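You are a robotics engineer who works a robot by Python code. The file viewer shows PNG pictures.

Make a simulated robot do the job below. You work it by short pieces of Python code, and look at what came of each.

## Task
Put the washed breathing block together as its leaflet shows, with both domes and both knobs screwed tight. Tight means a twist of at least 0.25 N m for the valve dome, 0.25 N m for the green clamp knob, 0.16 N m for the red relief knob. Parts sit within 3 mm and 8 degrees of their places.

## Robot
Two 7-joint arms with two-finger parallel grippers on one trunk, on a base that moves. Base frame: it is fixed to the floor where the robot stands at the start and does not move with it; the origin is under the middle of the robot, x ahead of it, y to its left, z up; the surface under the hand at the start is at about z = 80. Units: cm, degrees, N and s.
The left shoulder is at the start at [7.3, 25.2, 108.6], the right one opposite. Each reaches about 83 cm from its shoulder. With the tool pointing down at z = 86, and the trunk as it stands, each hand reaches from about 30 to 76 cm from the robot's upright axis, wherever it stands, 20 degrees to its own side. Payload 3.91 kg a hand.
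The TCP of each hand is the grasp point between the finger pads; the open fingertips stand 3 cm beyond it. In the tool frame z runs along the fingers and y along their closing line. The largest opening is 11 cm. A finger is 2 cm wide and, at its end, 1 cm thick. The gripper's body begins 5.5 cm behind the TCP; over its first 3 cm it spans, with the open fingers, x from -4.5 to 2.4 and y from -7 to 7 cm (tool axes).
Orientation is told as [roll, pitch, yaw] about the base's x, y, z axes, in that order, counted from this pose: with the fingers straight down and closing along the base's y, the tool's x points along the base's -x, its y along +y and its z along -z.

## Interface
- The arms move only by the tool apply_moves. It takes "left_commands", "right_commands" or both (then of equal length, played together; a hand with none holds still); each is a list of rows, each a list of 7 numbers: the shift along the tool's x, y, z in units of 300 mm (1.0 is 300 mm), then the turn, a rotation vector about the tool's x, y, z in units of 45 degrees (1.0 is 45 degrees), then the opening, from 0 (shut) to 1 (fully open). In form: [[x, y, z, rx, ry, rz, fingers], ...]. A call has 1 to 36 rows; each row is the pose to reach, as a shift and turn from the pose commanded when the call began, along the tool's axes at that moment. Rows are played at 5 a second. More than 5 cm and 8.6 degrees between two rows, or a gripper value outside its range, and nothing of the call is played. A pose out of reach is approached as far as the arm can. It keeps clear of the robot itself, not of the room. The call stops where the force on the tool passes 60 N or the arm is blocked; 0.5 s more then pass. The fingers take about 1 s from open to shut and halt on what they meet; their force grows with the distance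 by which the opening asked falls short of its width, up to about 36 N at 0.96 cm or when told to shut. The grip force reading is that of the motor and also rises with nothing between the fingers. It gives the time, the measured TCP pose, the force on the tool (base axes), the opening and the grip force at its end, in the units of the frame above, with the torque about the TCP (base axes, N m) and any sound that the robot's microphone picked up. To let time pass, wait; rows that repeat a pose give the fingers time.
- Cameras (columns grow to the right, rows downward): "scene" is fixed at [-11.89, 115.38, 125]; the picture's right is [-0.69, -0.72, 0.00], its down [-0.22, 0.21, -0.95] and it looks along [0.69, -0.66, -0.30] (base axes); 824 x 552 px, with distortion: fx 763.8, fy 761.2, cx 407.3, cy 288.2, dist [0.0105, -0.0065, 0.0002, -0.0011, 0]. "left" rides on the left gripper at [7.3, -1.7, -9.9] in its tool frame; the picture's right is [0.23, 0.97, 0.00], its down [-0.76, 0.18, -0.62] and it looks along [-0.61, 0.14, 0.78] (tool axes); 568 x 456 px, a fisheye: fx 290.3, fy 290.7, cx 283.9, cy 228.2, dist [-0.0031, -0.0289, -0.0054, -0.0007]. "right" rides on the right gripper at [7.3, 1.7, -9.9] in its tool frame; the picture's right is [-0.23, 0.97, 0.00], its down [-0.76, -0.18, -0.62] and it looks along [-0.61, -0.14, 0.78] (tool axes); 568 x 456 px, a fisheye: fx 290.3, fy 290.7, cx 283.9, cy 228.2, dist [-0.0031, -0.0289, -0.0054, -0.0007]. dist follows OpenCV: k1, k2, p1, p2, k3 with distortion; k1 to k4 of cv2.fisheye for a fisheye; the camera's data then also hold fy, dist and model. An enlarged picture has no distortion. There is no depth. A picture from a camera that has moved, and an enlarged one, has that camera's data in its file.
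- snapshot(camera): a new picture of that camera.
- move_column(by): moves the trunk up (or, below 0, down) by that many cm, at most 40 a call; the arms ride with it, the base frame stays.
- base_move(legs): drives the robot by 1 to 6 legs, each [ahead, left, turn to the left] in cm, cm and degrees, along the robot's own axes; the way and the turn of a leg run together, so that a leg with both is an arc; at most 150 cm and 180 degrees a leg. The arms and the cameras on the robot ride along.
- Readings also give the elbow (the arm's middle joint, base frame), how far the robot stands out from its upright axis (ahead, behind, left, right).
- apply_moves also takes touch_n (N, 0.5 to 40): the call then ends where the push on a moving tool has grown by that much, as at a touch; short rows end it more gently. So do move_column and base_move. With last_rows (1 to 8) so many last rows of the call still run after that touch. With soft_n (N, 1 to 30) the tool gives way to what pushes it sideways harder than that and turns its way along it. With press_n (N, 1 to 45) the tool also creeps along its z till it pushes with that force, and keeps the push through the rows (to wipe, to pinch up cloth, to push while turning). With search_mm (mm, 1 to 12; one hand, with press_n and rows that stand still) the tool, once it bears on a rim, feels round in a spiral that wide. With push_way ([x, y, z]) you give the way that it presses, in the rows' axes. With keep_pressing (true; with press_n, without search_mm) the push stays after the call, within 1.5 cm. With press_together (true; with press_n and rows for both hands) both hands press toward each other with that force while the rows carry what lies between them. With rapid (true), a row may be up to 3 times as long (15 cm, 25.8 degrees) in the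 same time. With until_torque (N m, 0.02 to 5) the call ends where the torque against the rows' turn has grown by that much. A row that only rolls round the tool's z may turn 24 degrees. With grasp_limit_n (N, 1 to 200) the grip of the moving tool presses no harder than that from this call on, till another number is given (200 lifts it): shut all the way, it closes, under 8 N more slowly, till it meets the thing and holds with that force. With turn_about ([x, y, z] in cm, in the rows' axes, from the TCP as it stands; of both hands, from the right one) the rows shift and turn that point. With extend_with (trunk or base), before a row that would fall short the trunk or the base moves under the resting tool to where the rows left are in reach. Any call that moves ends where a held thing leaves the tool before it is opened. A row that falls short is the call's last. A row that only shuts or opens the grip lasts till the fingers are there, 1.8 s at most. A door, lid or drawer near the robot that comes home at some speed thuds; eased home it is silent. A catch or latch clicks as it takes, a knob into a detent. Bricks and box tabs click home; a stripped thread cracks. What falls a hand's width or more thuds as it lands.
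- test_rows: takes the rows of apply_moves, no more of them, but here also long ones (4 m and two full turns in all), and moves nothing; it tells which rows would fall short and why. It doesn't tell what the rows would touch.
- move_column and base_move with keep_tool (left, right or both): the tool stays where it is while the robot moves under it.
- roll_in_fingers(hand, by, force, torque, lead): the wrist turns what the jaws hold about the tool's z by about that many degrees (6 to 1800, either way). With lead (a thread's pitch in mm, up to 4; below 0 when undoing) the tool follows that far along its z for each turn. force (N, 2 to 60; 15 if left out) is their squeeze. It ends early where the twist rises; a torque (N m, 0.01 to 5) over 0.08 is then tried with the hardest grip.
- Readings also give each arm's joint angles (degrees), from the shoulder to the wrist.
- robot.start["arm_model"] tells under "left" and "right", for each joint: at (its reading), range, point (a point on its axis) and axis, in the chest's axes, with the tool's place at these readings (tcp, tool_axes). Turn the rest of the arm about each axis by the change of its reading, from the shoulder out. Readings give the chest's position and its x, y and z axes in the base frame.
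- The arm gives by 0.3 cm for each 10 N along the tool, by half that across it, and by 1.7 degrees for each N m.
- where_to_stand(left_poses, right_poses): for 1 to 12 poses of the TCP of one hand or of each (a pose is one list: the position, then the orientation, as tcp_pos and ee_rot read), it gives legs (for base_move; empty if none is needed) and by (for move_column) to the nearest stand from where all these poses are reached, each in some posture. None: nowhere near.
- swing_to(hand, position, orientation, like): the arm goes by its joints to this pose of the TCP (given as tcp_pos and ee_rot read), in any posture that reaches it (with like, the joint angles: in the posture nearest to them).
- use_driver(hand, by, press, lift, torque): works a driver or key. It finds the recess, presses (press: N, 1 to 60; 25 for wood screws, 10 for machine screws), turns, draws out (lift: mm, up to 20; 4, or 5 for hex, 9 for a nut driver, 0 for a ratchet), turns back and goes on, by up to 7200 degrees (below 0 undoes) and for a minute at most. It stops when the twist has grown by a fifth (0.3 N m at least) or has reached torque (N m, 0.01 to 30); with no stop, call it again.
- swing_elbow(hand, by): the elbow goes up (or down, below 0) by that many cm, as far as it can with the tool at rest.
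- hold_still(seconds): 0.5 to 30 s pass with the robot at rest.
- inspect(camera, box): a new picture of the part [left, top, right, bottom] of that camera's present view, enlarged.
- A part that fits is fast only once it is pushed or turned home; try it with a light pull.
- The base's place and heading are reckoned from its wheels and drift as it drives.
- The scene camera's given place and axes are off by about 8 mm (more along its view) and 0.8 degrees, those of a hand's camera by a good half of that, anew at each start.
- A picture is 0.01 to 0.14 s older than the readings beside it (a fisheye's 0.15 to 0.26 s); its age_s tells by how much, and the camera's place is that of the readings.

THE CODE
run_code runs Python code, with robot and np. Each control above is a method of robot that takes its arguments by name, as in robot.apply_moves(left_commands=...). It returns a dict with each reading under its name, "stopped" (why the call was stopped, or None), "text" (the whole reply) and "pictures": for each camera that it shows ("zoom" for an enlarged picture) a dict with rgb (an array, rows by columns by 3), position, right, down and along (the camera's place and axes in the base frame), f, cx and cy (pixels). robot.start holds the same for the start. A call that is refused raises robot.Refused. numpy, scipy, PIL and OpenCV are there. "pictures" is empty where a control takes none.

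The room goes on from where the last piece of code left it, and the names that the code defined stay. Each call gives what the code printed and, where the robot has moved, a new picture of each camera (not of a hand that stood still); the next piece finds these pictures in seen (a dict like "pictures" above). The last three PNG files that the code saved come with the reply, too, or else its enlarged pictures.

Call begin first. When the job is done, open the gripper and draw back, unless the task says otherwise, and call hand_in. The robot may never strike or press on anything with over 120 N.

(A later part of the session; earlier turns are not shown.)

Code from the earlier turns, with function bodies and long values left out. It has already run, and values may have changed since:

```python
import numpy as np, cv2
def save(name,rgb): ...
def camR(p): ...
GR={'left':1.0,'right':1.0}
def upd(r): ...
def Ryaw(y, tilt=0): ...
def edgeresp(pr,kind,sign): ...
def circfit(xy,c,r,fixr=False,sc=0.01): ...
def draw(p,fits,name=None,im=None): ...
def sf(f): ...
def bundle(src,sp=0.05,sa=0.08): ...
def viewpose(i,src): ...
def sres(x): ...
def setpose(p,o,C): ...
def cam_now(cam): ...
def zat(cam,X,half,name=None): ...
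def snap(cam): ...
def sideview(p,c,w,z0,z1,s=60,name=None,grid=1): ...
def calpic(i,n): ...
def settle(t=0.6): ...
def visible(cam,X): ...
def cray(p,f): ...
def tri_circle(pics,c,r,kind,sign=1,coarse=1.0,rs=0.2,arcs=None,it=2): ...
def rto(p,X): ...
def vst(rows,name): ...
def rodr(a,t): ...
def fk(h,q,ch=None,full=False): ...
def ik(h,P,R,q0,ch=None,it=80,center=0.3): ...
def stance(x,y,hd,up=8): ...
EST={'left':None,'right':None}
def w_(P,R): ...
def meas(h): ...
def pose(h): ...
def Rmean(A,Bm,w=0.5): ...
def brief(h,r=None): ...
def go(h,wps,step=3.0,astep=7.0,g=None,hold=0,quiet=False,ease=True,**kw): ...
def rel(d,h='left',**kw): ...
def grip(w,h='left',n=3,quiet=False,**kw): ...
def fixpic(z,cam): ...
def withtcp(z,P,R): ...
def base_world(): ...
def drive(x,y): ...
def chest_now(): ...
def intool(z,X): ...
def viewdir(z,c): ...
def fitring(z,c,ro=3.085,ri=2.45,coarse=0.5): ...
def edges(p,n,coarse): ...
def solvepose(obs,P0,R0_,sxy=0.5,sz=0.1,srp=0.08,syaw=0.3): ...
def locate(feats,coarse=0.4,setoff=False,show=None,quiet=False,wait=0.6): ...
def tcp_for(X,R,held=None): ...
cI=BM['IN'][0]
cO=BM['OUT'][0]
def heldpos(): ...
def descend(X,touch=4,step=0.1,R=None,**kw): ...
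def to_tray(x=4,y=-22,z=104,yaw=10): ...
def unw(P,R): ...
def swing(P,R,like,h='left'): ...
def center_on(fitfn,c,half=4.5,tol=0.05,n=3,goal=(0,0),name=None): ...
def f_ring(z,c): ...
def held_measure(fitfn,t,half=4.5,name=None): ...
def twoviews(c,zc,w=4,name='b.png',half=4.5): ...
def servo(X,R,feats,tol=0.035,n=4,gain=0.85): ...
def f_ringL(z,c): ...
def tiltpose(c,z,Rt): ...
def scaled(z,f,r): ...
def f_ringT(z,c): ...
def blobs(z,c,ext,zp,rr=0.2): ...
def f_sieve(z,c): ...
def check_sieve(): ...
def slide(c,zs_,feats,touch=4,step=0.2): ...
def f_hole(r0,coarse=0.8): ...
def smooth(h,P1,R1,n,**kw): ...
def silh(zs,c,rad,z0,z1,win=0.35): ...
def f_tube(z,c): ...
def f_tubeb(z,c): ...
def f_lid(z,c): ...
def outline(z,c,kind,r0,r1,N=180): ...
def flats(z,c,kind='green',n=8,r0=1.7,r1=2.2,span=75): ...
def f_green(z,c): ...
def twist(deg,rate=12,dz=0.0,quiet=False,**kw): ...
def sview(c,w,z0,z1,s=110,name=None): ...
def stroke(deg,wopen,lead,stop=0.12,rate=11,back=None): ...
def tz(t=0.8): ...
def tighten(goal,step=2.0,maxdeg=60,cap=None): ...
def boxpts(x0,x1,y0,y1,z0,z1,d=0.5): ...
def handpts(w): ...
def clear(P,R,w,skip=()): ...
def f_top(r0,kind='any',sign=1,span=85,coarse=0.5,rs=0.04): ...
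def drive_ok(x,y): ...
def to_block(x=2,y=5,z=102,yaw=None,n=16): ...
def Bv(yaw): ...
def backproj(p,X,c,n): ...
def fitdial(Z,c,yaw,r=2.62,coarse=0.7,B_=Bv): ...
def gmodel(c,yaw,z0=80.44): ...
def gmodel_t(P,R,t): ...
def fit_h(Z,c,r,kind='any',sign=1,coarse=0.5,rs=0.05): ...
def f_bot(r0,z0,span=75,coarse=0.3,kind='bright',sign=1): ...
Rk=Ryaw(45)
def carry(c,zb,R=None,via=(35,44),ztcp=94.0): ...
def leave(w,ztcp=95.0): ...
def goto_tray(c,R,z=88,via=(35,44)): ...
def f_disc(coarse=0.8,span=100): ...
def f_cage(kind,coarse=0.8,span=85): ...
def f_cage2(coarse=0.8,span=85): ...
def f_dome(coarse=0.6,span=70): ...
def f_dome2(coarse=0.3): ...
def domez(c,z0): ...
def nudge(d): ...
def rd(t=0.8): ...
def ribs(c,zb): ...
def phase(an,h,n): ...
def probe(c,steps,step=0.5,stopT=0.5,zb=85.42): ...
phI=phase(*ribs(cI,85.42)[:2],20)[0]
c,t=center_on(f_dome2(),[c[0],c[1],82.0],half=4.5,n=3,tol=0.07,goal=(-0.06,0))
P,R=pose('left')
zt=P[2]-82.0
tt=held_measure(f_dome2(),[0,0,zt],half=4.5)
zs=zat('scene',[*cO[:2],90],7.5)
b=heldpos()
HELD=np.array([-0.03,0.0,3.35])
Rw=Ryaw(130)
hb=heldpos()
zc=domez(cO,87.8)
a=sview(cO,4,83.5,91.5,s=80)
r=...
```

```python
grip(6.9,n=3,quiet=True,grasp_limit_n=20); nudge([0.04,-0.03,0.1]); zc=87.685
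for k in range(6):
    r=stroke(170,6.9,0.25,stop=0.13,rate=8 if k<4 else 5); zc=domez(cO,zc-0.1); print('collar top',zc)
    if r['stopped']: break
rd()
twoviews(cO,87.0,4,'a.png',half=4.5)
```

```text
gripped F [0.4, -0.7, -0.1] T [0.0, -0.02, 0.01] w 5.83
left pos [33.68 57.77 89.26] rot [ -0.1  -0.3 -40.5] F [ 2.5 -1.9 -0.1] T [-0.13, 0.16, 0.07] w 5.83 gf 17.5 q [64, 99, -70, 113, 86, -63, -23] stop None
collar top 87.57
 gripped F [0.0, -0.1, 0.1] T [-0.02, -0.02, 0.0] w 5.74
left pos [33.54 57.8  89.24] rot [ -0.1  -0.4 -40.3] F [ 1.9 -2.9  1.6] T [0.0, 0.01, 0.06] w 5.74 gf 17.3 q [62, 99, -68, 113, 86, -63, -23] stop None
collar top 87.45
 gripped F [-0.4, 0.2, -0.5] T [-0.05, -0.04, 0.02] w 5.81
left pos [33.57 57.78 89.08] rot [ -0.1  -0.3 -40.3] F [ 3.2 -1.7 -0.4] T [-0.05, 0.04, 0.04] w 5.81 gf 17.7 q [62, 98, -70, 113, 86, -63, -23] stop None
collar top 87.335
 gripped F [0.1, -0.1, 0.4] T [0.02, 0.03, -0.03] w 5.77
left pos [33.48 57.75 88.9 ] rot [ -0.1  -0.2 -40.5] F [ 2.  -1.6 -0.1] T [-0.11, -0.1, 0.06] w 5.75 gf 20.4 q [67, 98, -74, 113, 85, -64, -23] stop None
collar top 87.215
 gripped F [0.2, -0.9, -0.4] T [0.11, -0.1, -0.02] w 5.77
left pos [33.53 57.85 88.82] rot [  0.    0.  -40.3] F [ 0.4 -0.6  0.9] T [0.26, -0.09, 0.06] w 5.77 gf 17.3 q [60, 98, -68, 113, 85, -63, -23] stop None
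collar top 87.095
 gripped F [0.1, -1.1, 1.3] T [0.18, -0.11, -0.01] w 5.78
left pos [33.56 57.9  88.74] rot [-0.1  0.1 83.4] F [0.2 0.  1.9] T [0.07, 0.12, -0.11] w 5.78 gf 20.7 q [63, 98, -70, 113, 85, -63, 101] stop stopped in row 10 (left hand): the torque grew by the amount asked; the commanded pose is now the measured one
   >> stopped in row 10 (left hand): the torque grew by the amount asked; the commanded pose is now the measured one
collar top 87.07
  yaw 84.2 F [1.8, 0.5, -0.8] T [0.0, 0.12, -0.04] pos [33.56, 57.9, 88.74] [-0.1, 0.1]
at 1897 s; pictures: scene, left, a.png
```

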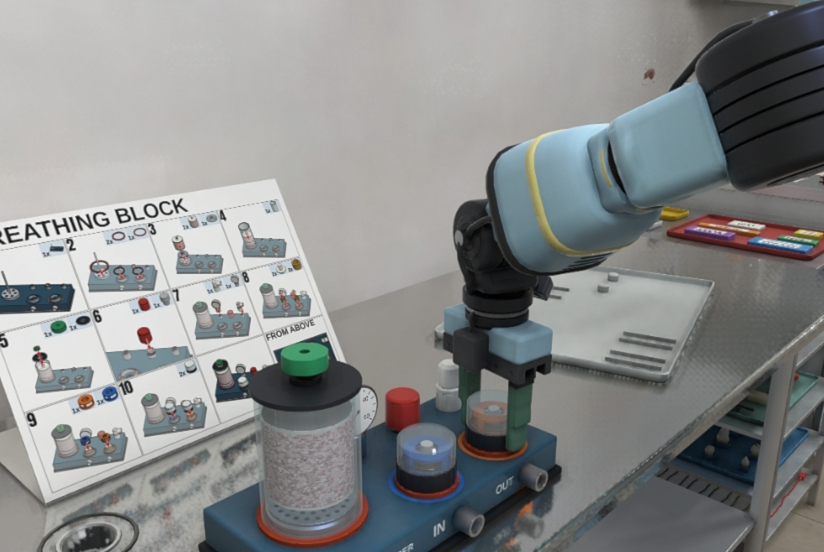

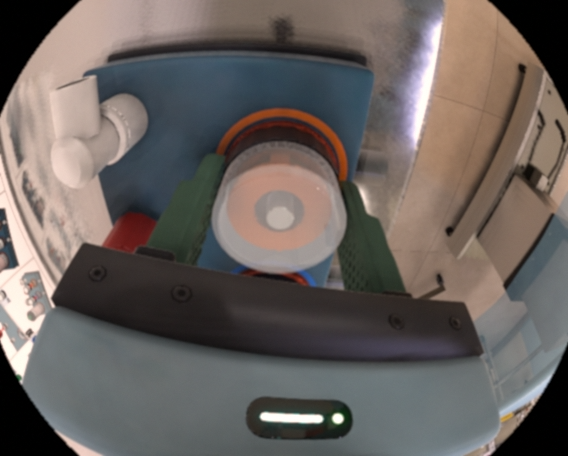

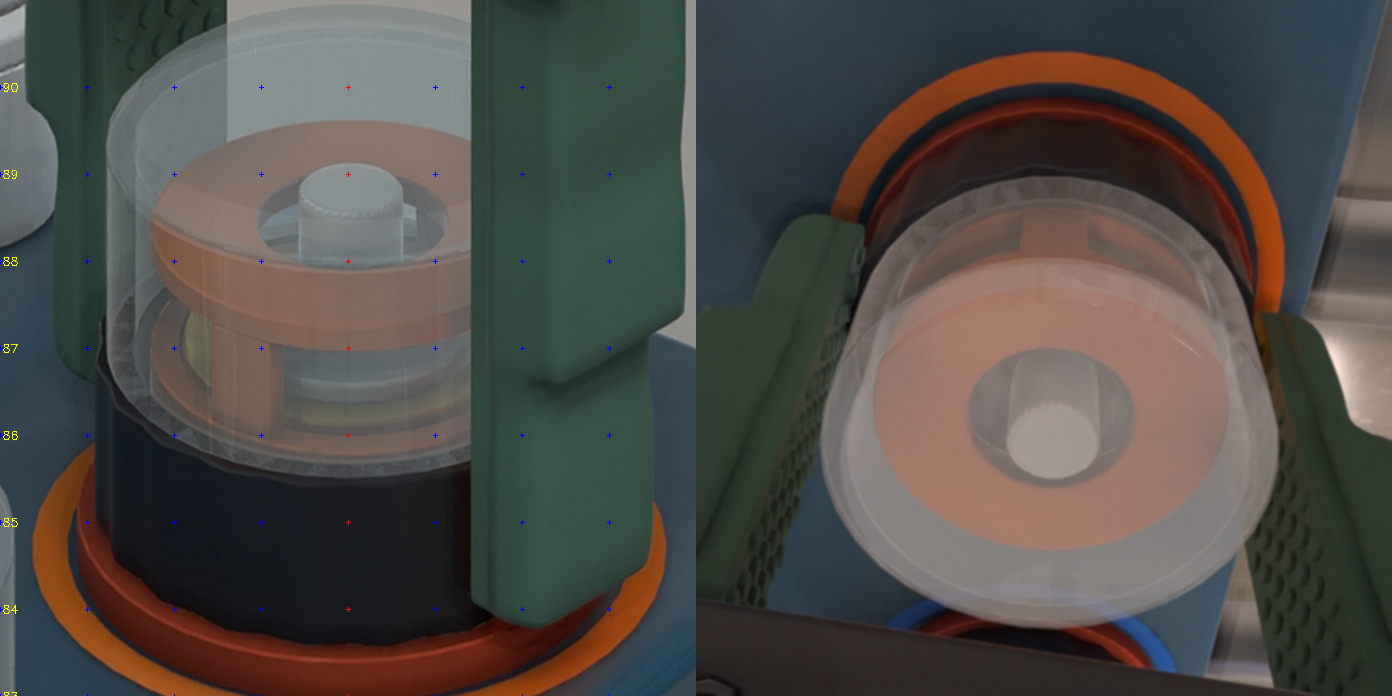

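```python
grip(6.9,n=3,quiet=True,grasp_limit_n=200); twist(-50,rate=12,quiet=True); nudge([0.03,0,0.1]); settle(0.5)
grip(0,n=4,quiet=True)
def probe2(c,steps,step,goal,zb=85.42):
    r=settle(0.5); y0=r['left_ee_rot'][2]; pl=phase(*ribs(c,zb)[:2],20)[0]; print('start',y0,r['left_ft_torque']); tot=0; dp=0; Ts=[]
    for k in range(steps):
        r=upd(robot.apply_moves(left_commands=[[0,0,0,0,0,step/45,GR['left']]]*4)); EST['left']=None; tot+=step
        p=phase(*ribs(c,zb)[:2],20)[0]; dp+=(pl-p+9)%18-9; pl=p; Ts.append(r['left_ft_torque'][2])
        print('cmd %.1f lag %.1f dome %.2f  T'%(tot,tot-(y0-r['left_ee_rot'][2]),dp),r['left_ft_torque'])
        if 'heard' in r['text'] or r['stopped']: print(r['text'][:300]); break
        if np.mean(Ts[-3:])>goal or Ts[-1]>goal+0.2: break
probe2(cO,22,1.5,0.42)
```

```text
start 134.1 [0.35, -0.06, 0.13]
cmd 1.5 lag 0.5 dome 1.25  T [-0.22, 0.11, -0.08]
cmd 3.0 lag 0.4 dome 2.72  T [0.31, -0.13, 0.19]
cmd 4.5 lag 0.4 dome 4.39  T [-0.34, 0.12, -0.04]
cmd 6.0 lag 0.5 dome 5.73  T [-0.16, 0.09, 0.07]
cmd 7.5 lag 0.4 dome 7.16  T [0.0, -0.05, 0.09]
cmd 9.0 lag 0.5 dome 8.60  T [-0.22, 0.03, 0.15]
cmd 10.5 lag 0.7 dome 10.33  T [0.23, -0.08, 0.25]
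cmd 12.0 lag 0.4 dome 11.84  T [0.06, -0.05, 0.12]
cmd 13.5 lag 0.5 dome 13.43  T [-0.12, -0.02, 0.13]
cmd 15.0 lag 0.7 dome 14.71  T [-0.04, -0.03, 0.22]
cmd 16.5 lag 0.5 dome 16.13  T [0.13, -0.07, 0.32]
cmd 18.0 lag 0.7 dome 17.50  T [0.22, -0.11, 0.3]
cmd 19.5 lag 0.6 dome 18.96  T [-0.1, 0.05, 0.3]
cmd 21.0 lag 0.7 dome 20.42  T [0.07, -0.04, 0.31]
cmd 22.5 lag 0.7 dome 21.66  T [-0.15, 0.08, 0.36]
cmd 24.0 lag 0.6 dome 23.33  T [0.12, 0.03, 0.27]
cmd 25.5 lag 0.8 dome 24.55  T [0.13, -0.42, 0.35]
cmd 27.0 lag 1.0 dome 26.00  T [0.19, -0.28, 0.49]
cmd 28.5 lag 1.0 dome 27.09  T [0.06, 0.07, 0.46]
at 1920 s; pictures: scene, left, 2459_zoom.png, 2461_zoom.png, 2463_zoom.png
```

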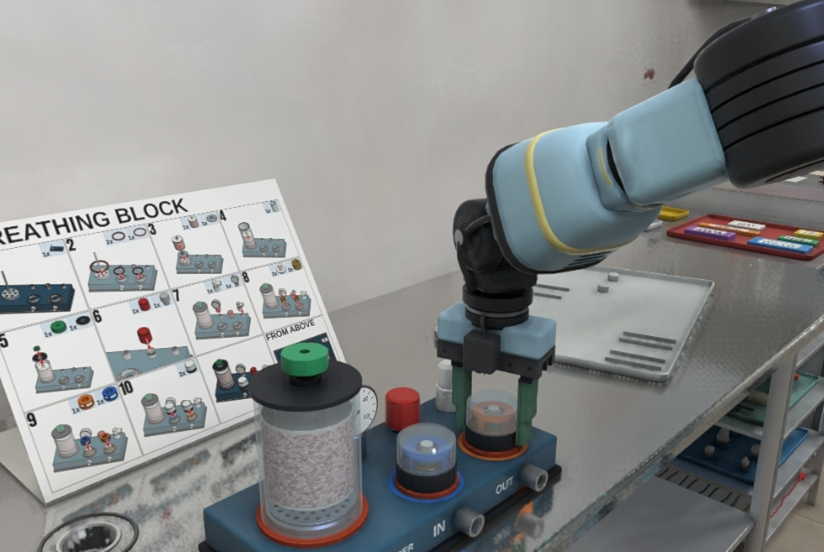

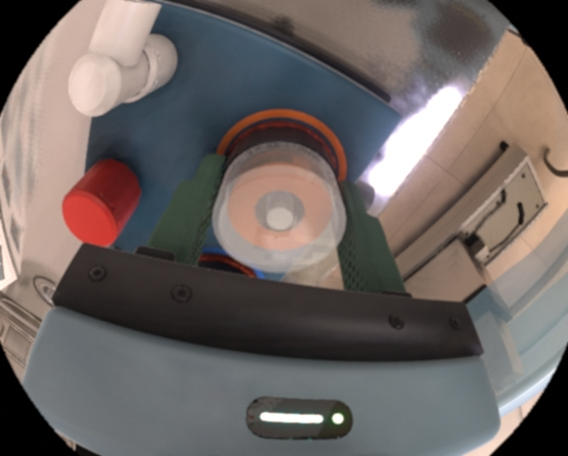

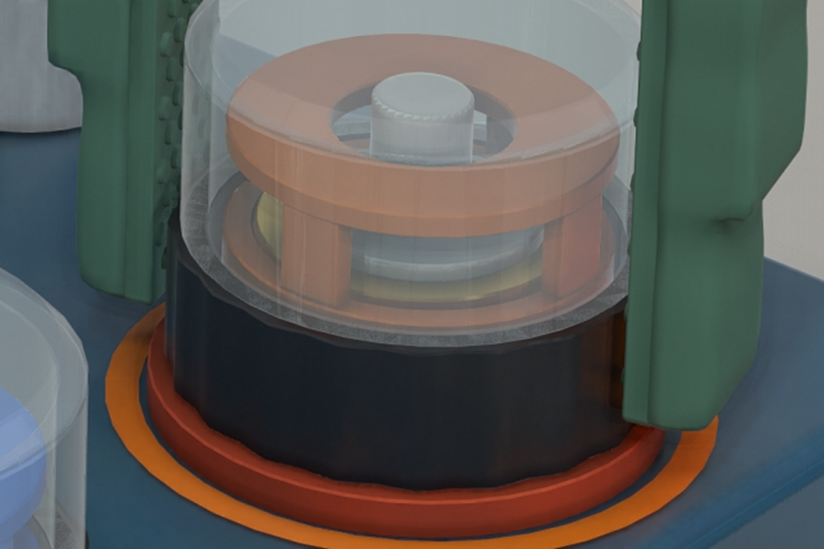

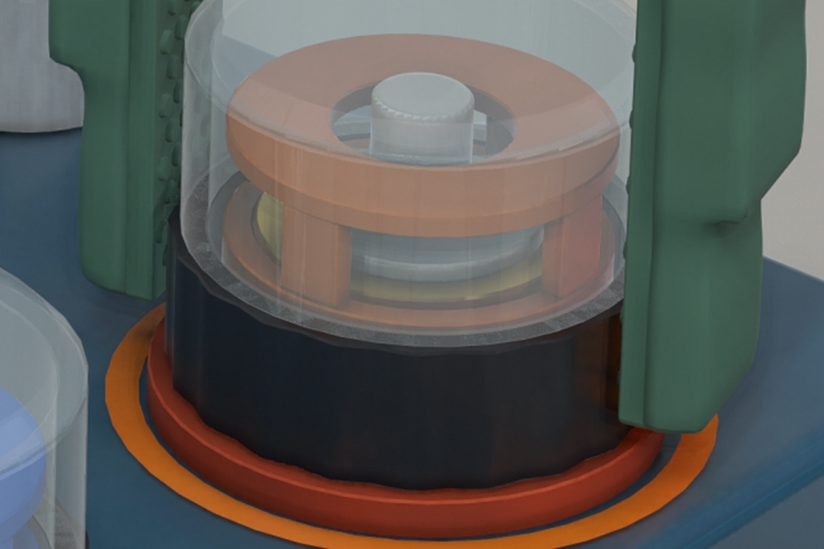

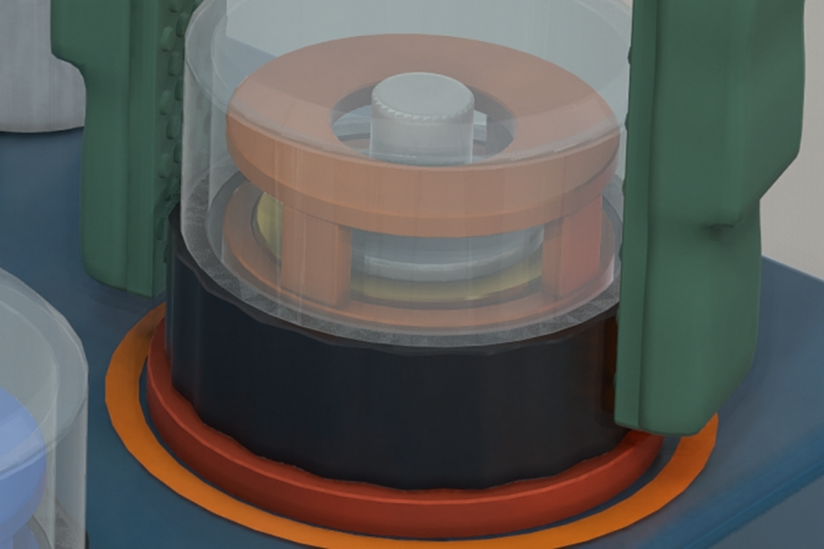

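```python
ph0=phase(*ribs(cO,85.42)[:2],20)[0]
grip(7.2,n=4,quiet=True); settle(0.5)
P,R=pose('left')
go('left',[(P+[0,0,3],R),([P[0],P[1],97],R)],step=1.2,quiet=True)
go('left',([40,64,108],Ryaw(0)),quiet=True); grip(11,n=4,quiet=True); settle(1.0)
print('OUT ribs',ph0,phase(*ribs(cO,85.42)[:2],20)[0],'IN ribs',phI,phase(*ribs(cI,85.42)[:2],20)[0],'collar tops',domez(cI,87.05),domez(cO,87.05))
save('a.png',robot.inspect(camera='scene',box=[225,325,565,552])['pictures']['zoom']['rgb'])
z=zat('left',[37,68,87],17); save('b.png',np.ascontiguousarray(z['rgb'][::-1,::-1]))
locate(['IN','OUT'])
```

```text
OUT ribs 8.948691006366845 8.48666080234535 IN ribs 5.198102066779371 5.322395159548349 collar tops 87.06 87.05
loc [('IN', np.float64(0.73)), ('OUT', np.float64(0.75))] corr [-0.04  0.01 -0.01 -0.02  0.    0.18] rms 0.004 P [39.981, 64.081, 108.077] rot [-0.15 -0.31  0.45]
at 1931 s; pictures: scene, left, a.png, b.png
```

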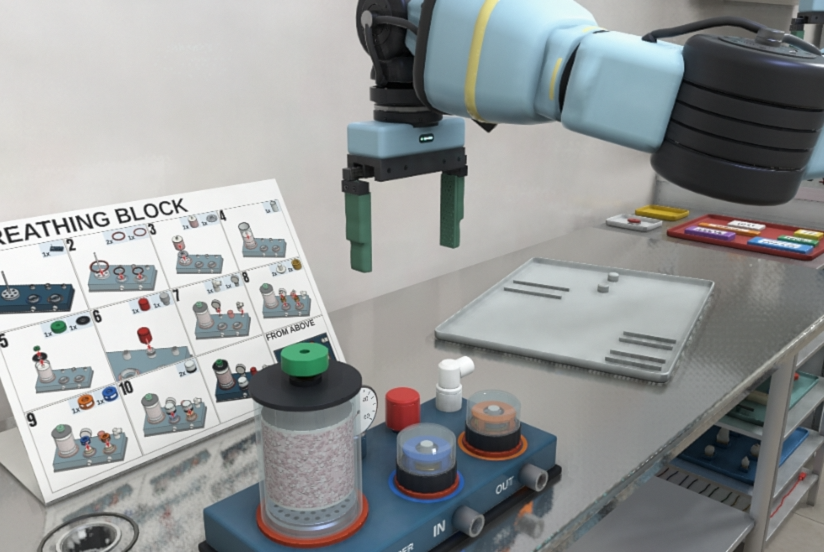

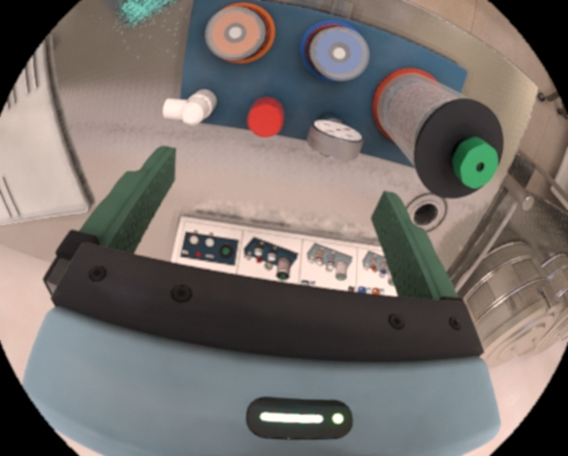

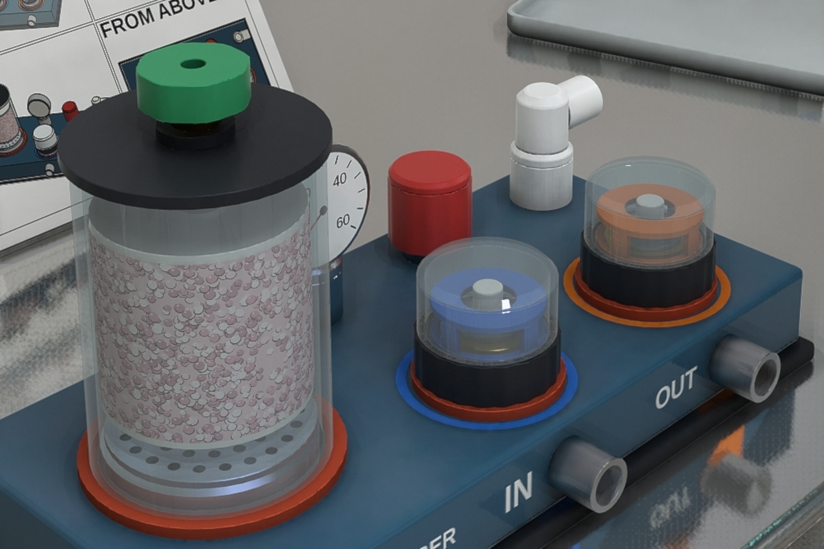

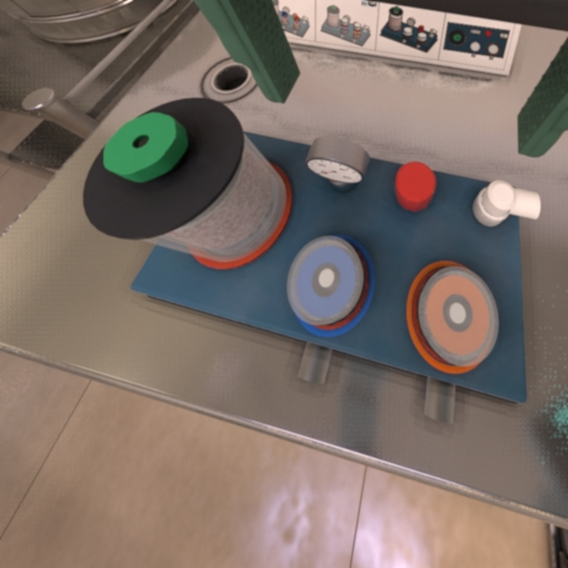

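```python
go('left',([44,62,108],Ryaw(-90)),quiet=True); settle(0.7)
p=snap('left')
def ray_pt(p,u,v,d):
    # pixel -> point at distance d (fisheye, first order)
    x=(u-p['cx'])/p['f']; y=(v-p['cy'])/p['f']; th=np.hypot(x,y); dirc=np.array([np.sin(th)*x/th,np.sin(th)*y/th,np.cos(th)])
    return np.array(p['position'])+camR(p)@dirc*d
save('c.png',p['rgb'])
for nm,box in (('a.png',[395,120,485,210]),('b.png',[420,55,510,145])):
    im=robot.inspect(camera='left',box=box)['pictures']['zoom']['rgb']; save(nm,cv2.resize(np.ascontiguousarray(np.rot90(im,1)),(900,900),interpolation=cv2.INTER_CUBIC))
```

```text
at 1936 s; pictures: scene, left, c.png, a.png, b.png
```

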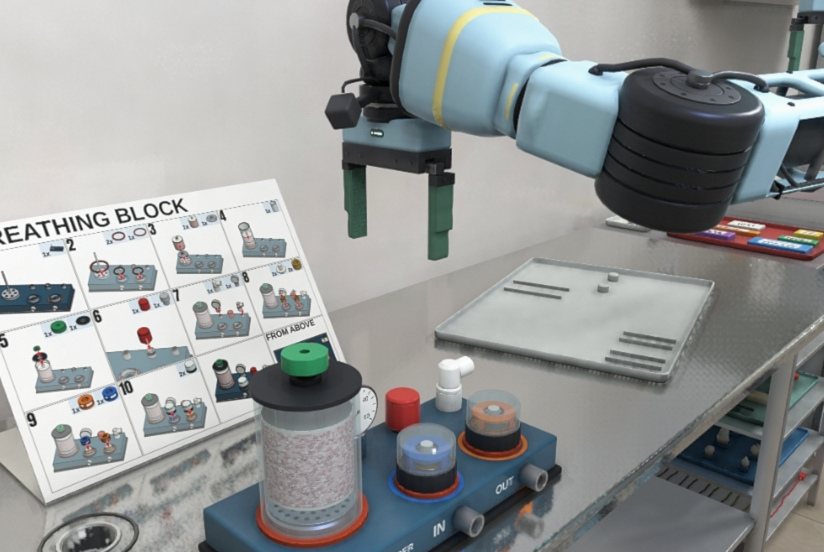

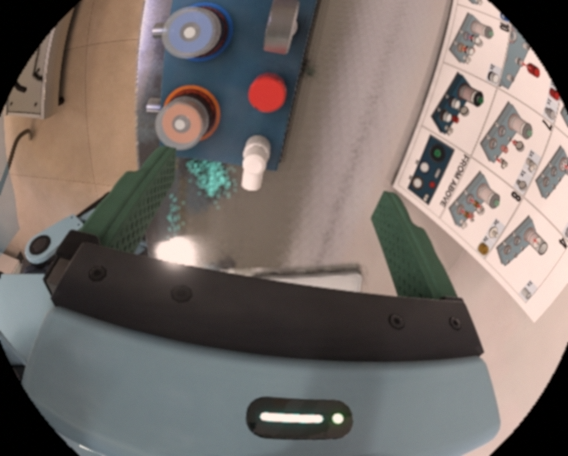

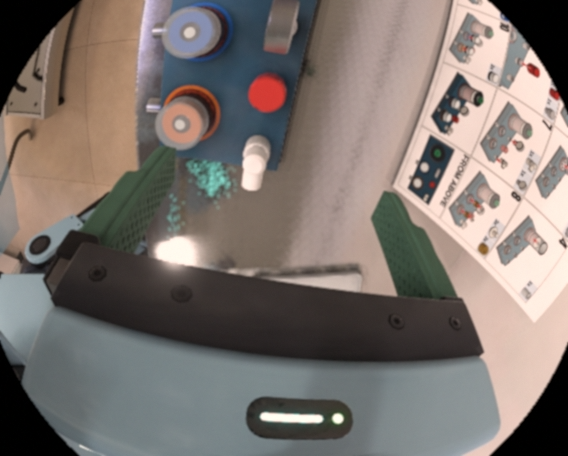

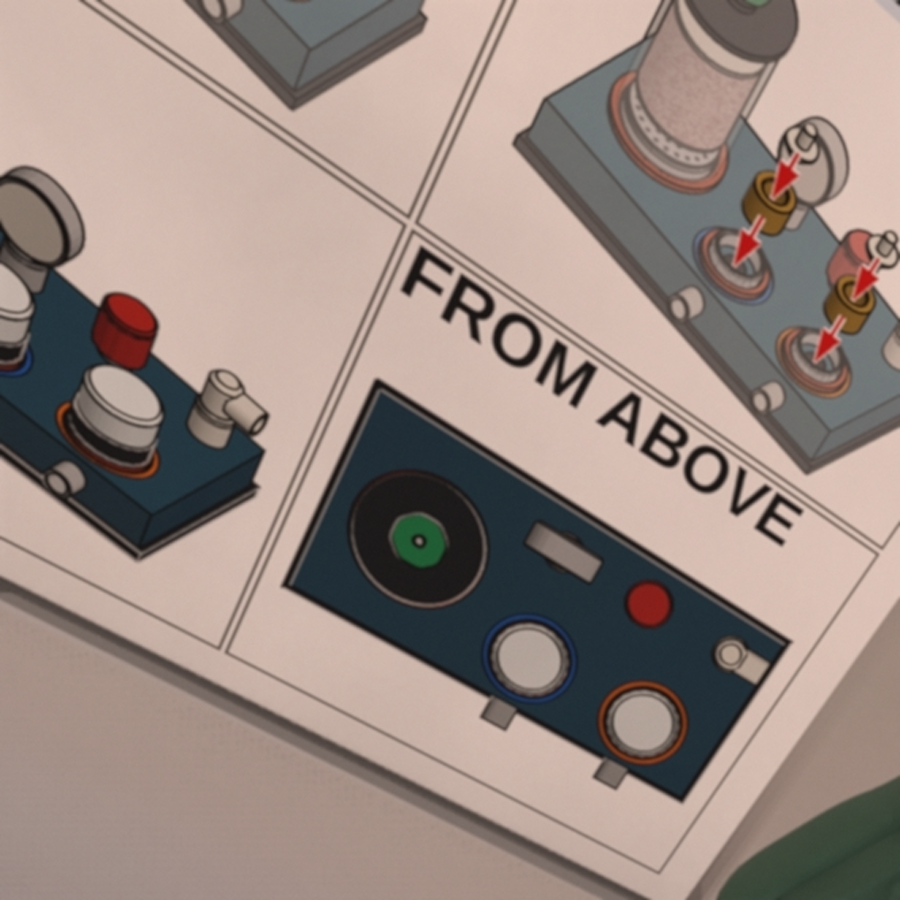

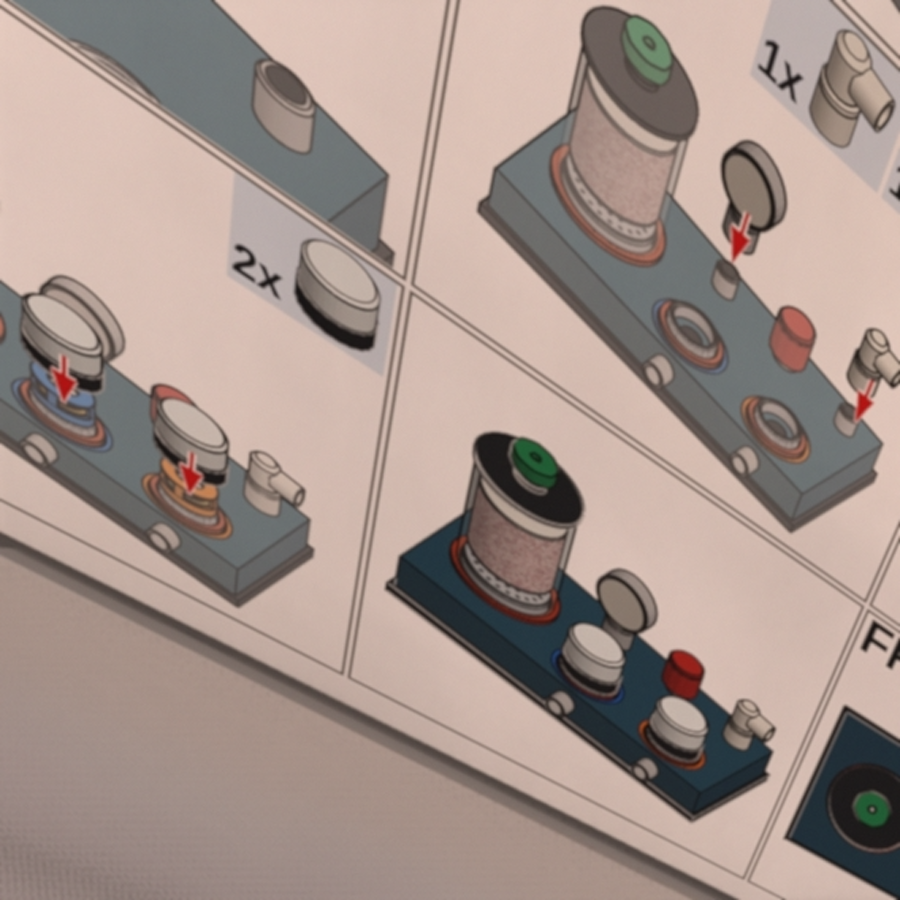

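```python
go('left',[([42,52,112],Ryaw(-45)),([34,34,112],Ryaw(0))],step=3.5); r=settle(3.0)
print(r['left_gripper_width'],r['right_gripper_width'],r['left_wrist_force'])
print('ribs',phase(*ribs(cO,85.42)[:2],20)[0],phase(*ribs(cI,85.42)[:2],20)[0],'collar tops',domez(cI,87.05),domez(cO,87.05))
save('a.png',robot.inspect(camera='scene',box=[225,325,565,552])['pictures']['zoom']['rgb'])
```

```text
left pos [ 33.97  34.   111.92] rot [0.4 0.4 0.1] F [-0.1  0.4 -0.3] T [0.03, 0.0, 0.01] w 10.98 gf 0.0 q [102, 69, -56, 136, 108, -111, 70] stop None
10.98 11.02 [0.2, -0.1, -0.4]
ribs 8.589083164308768 5.295202409539143 collar tops 87.065 87.055
at 1943 s; pictures: scene, left, a.png
```

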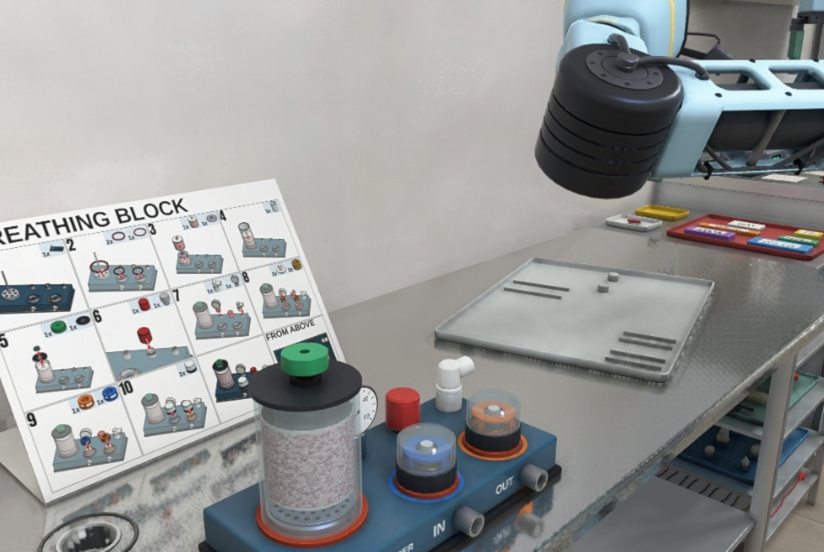

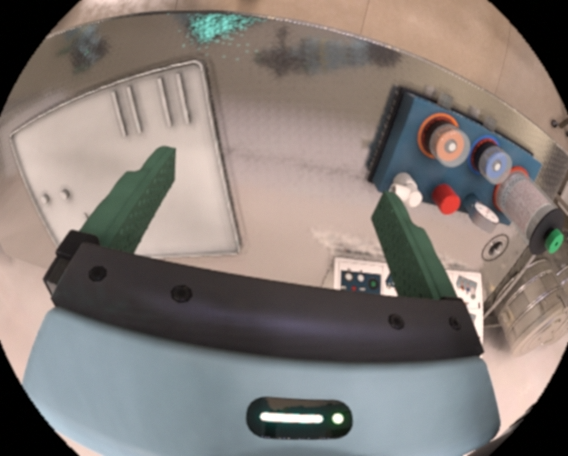

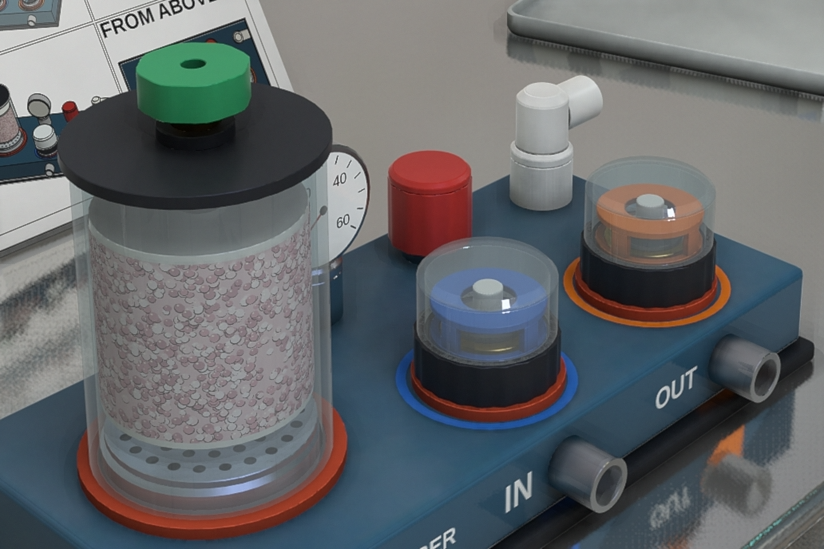

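Request:
hand_in()

```text
Handed in.
```

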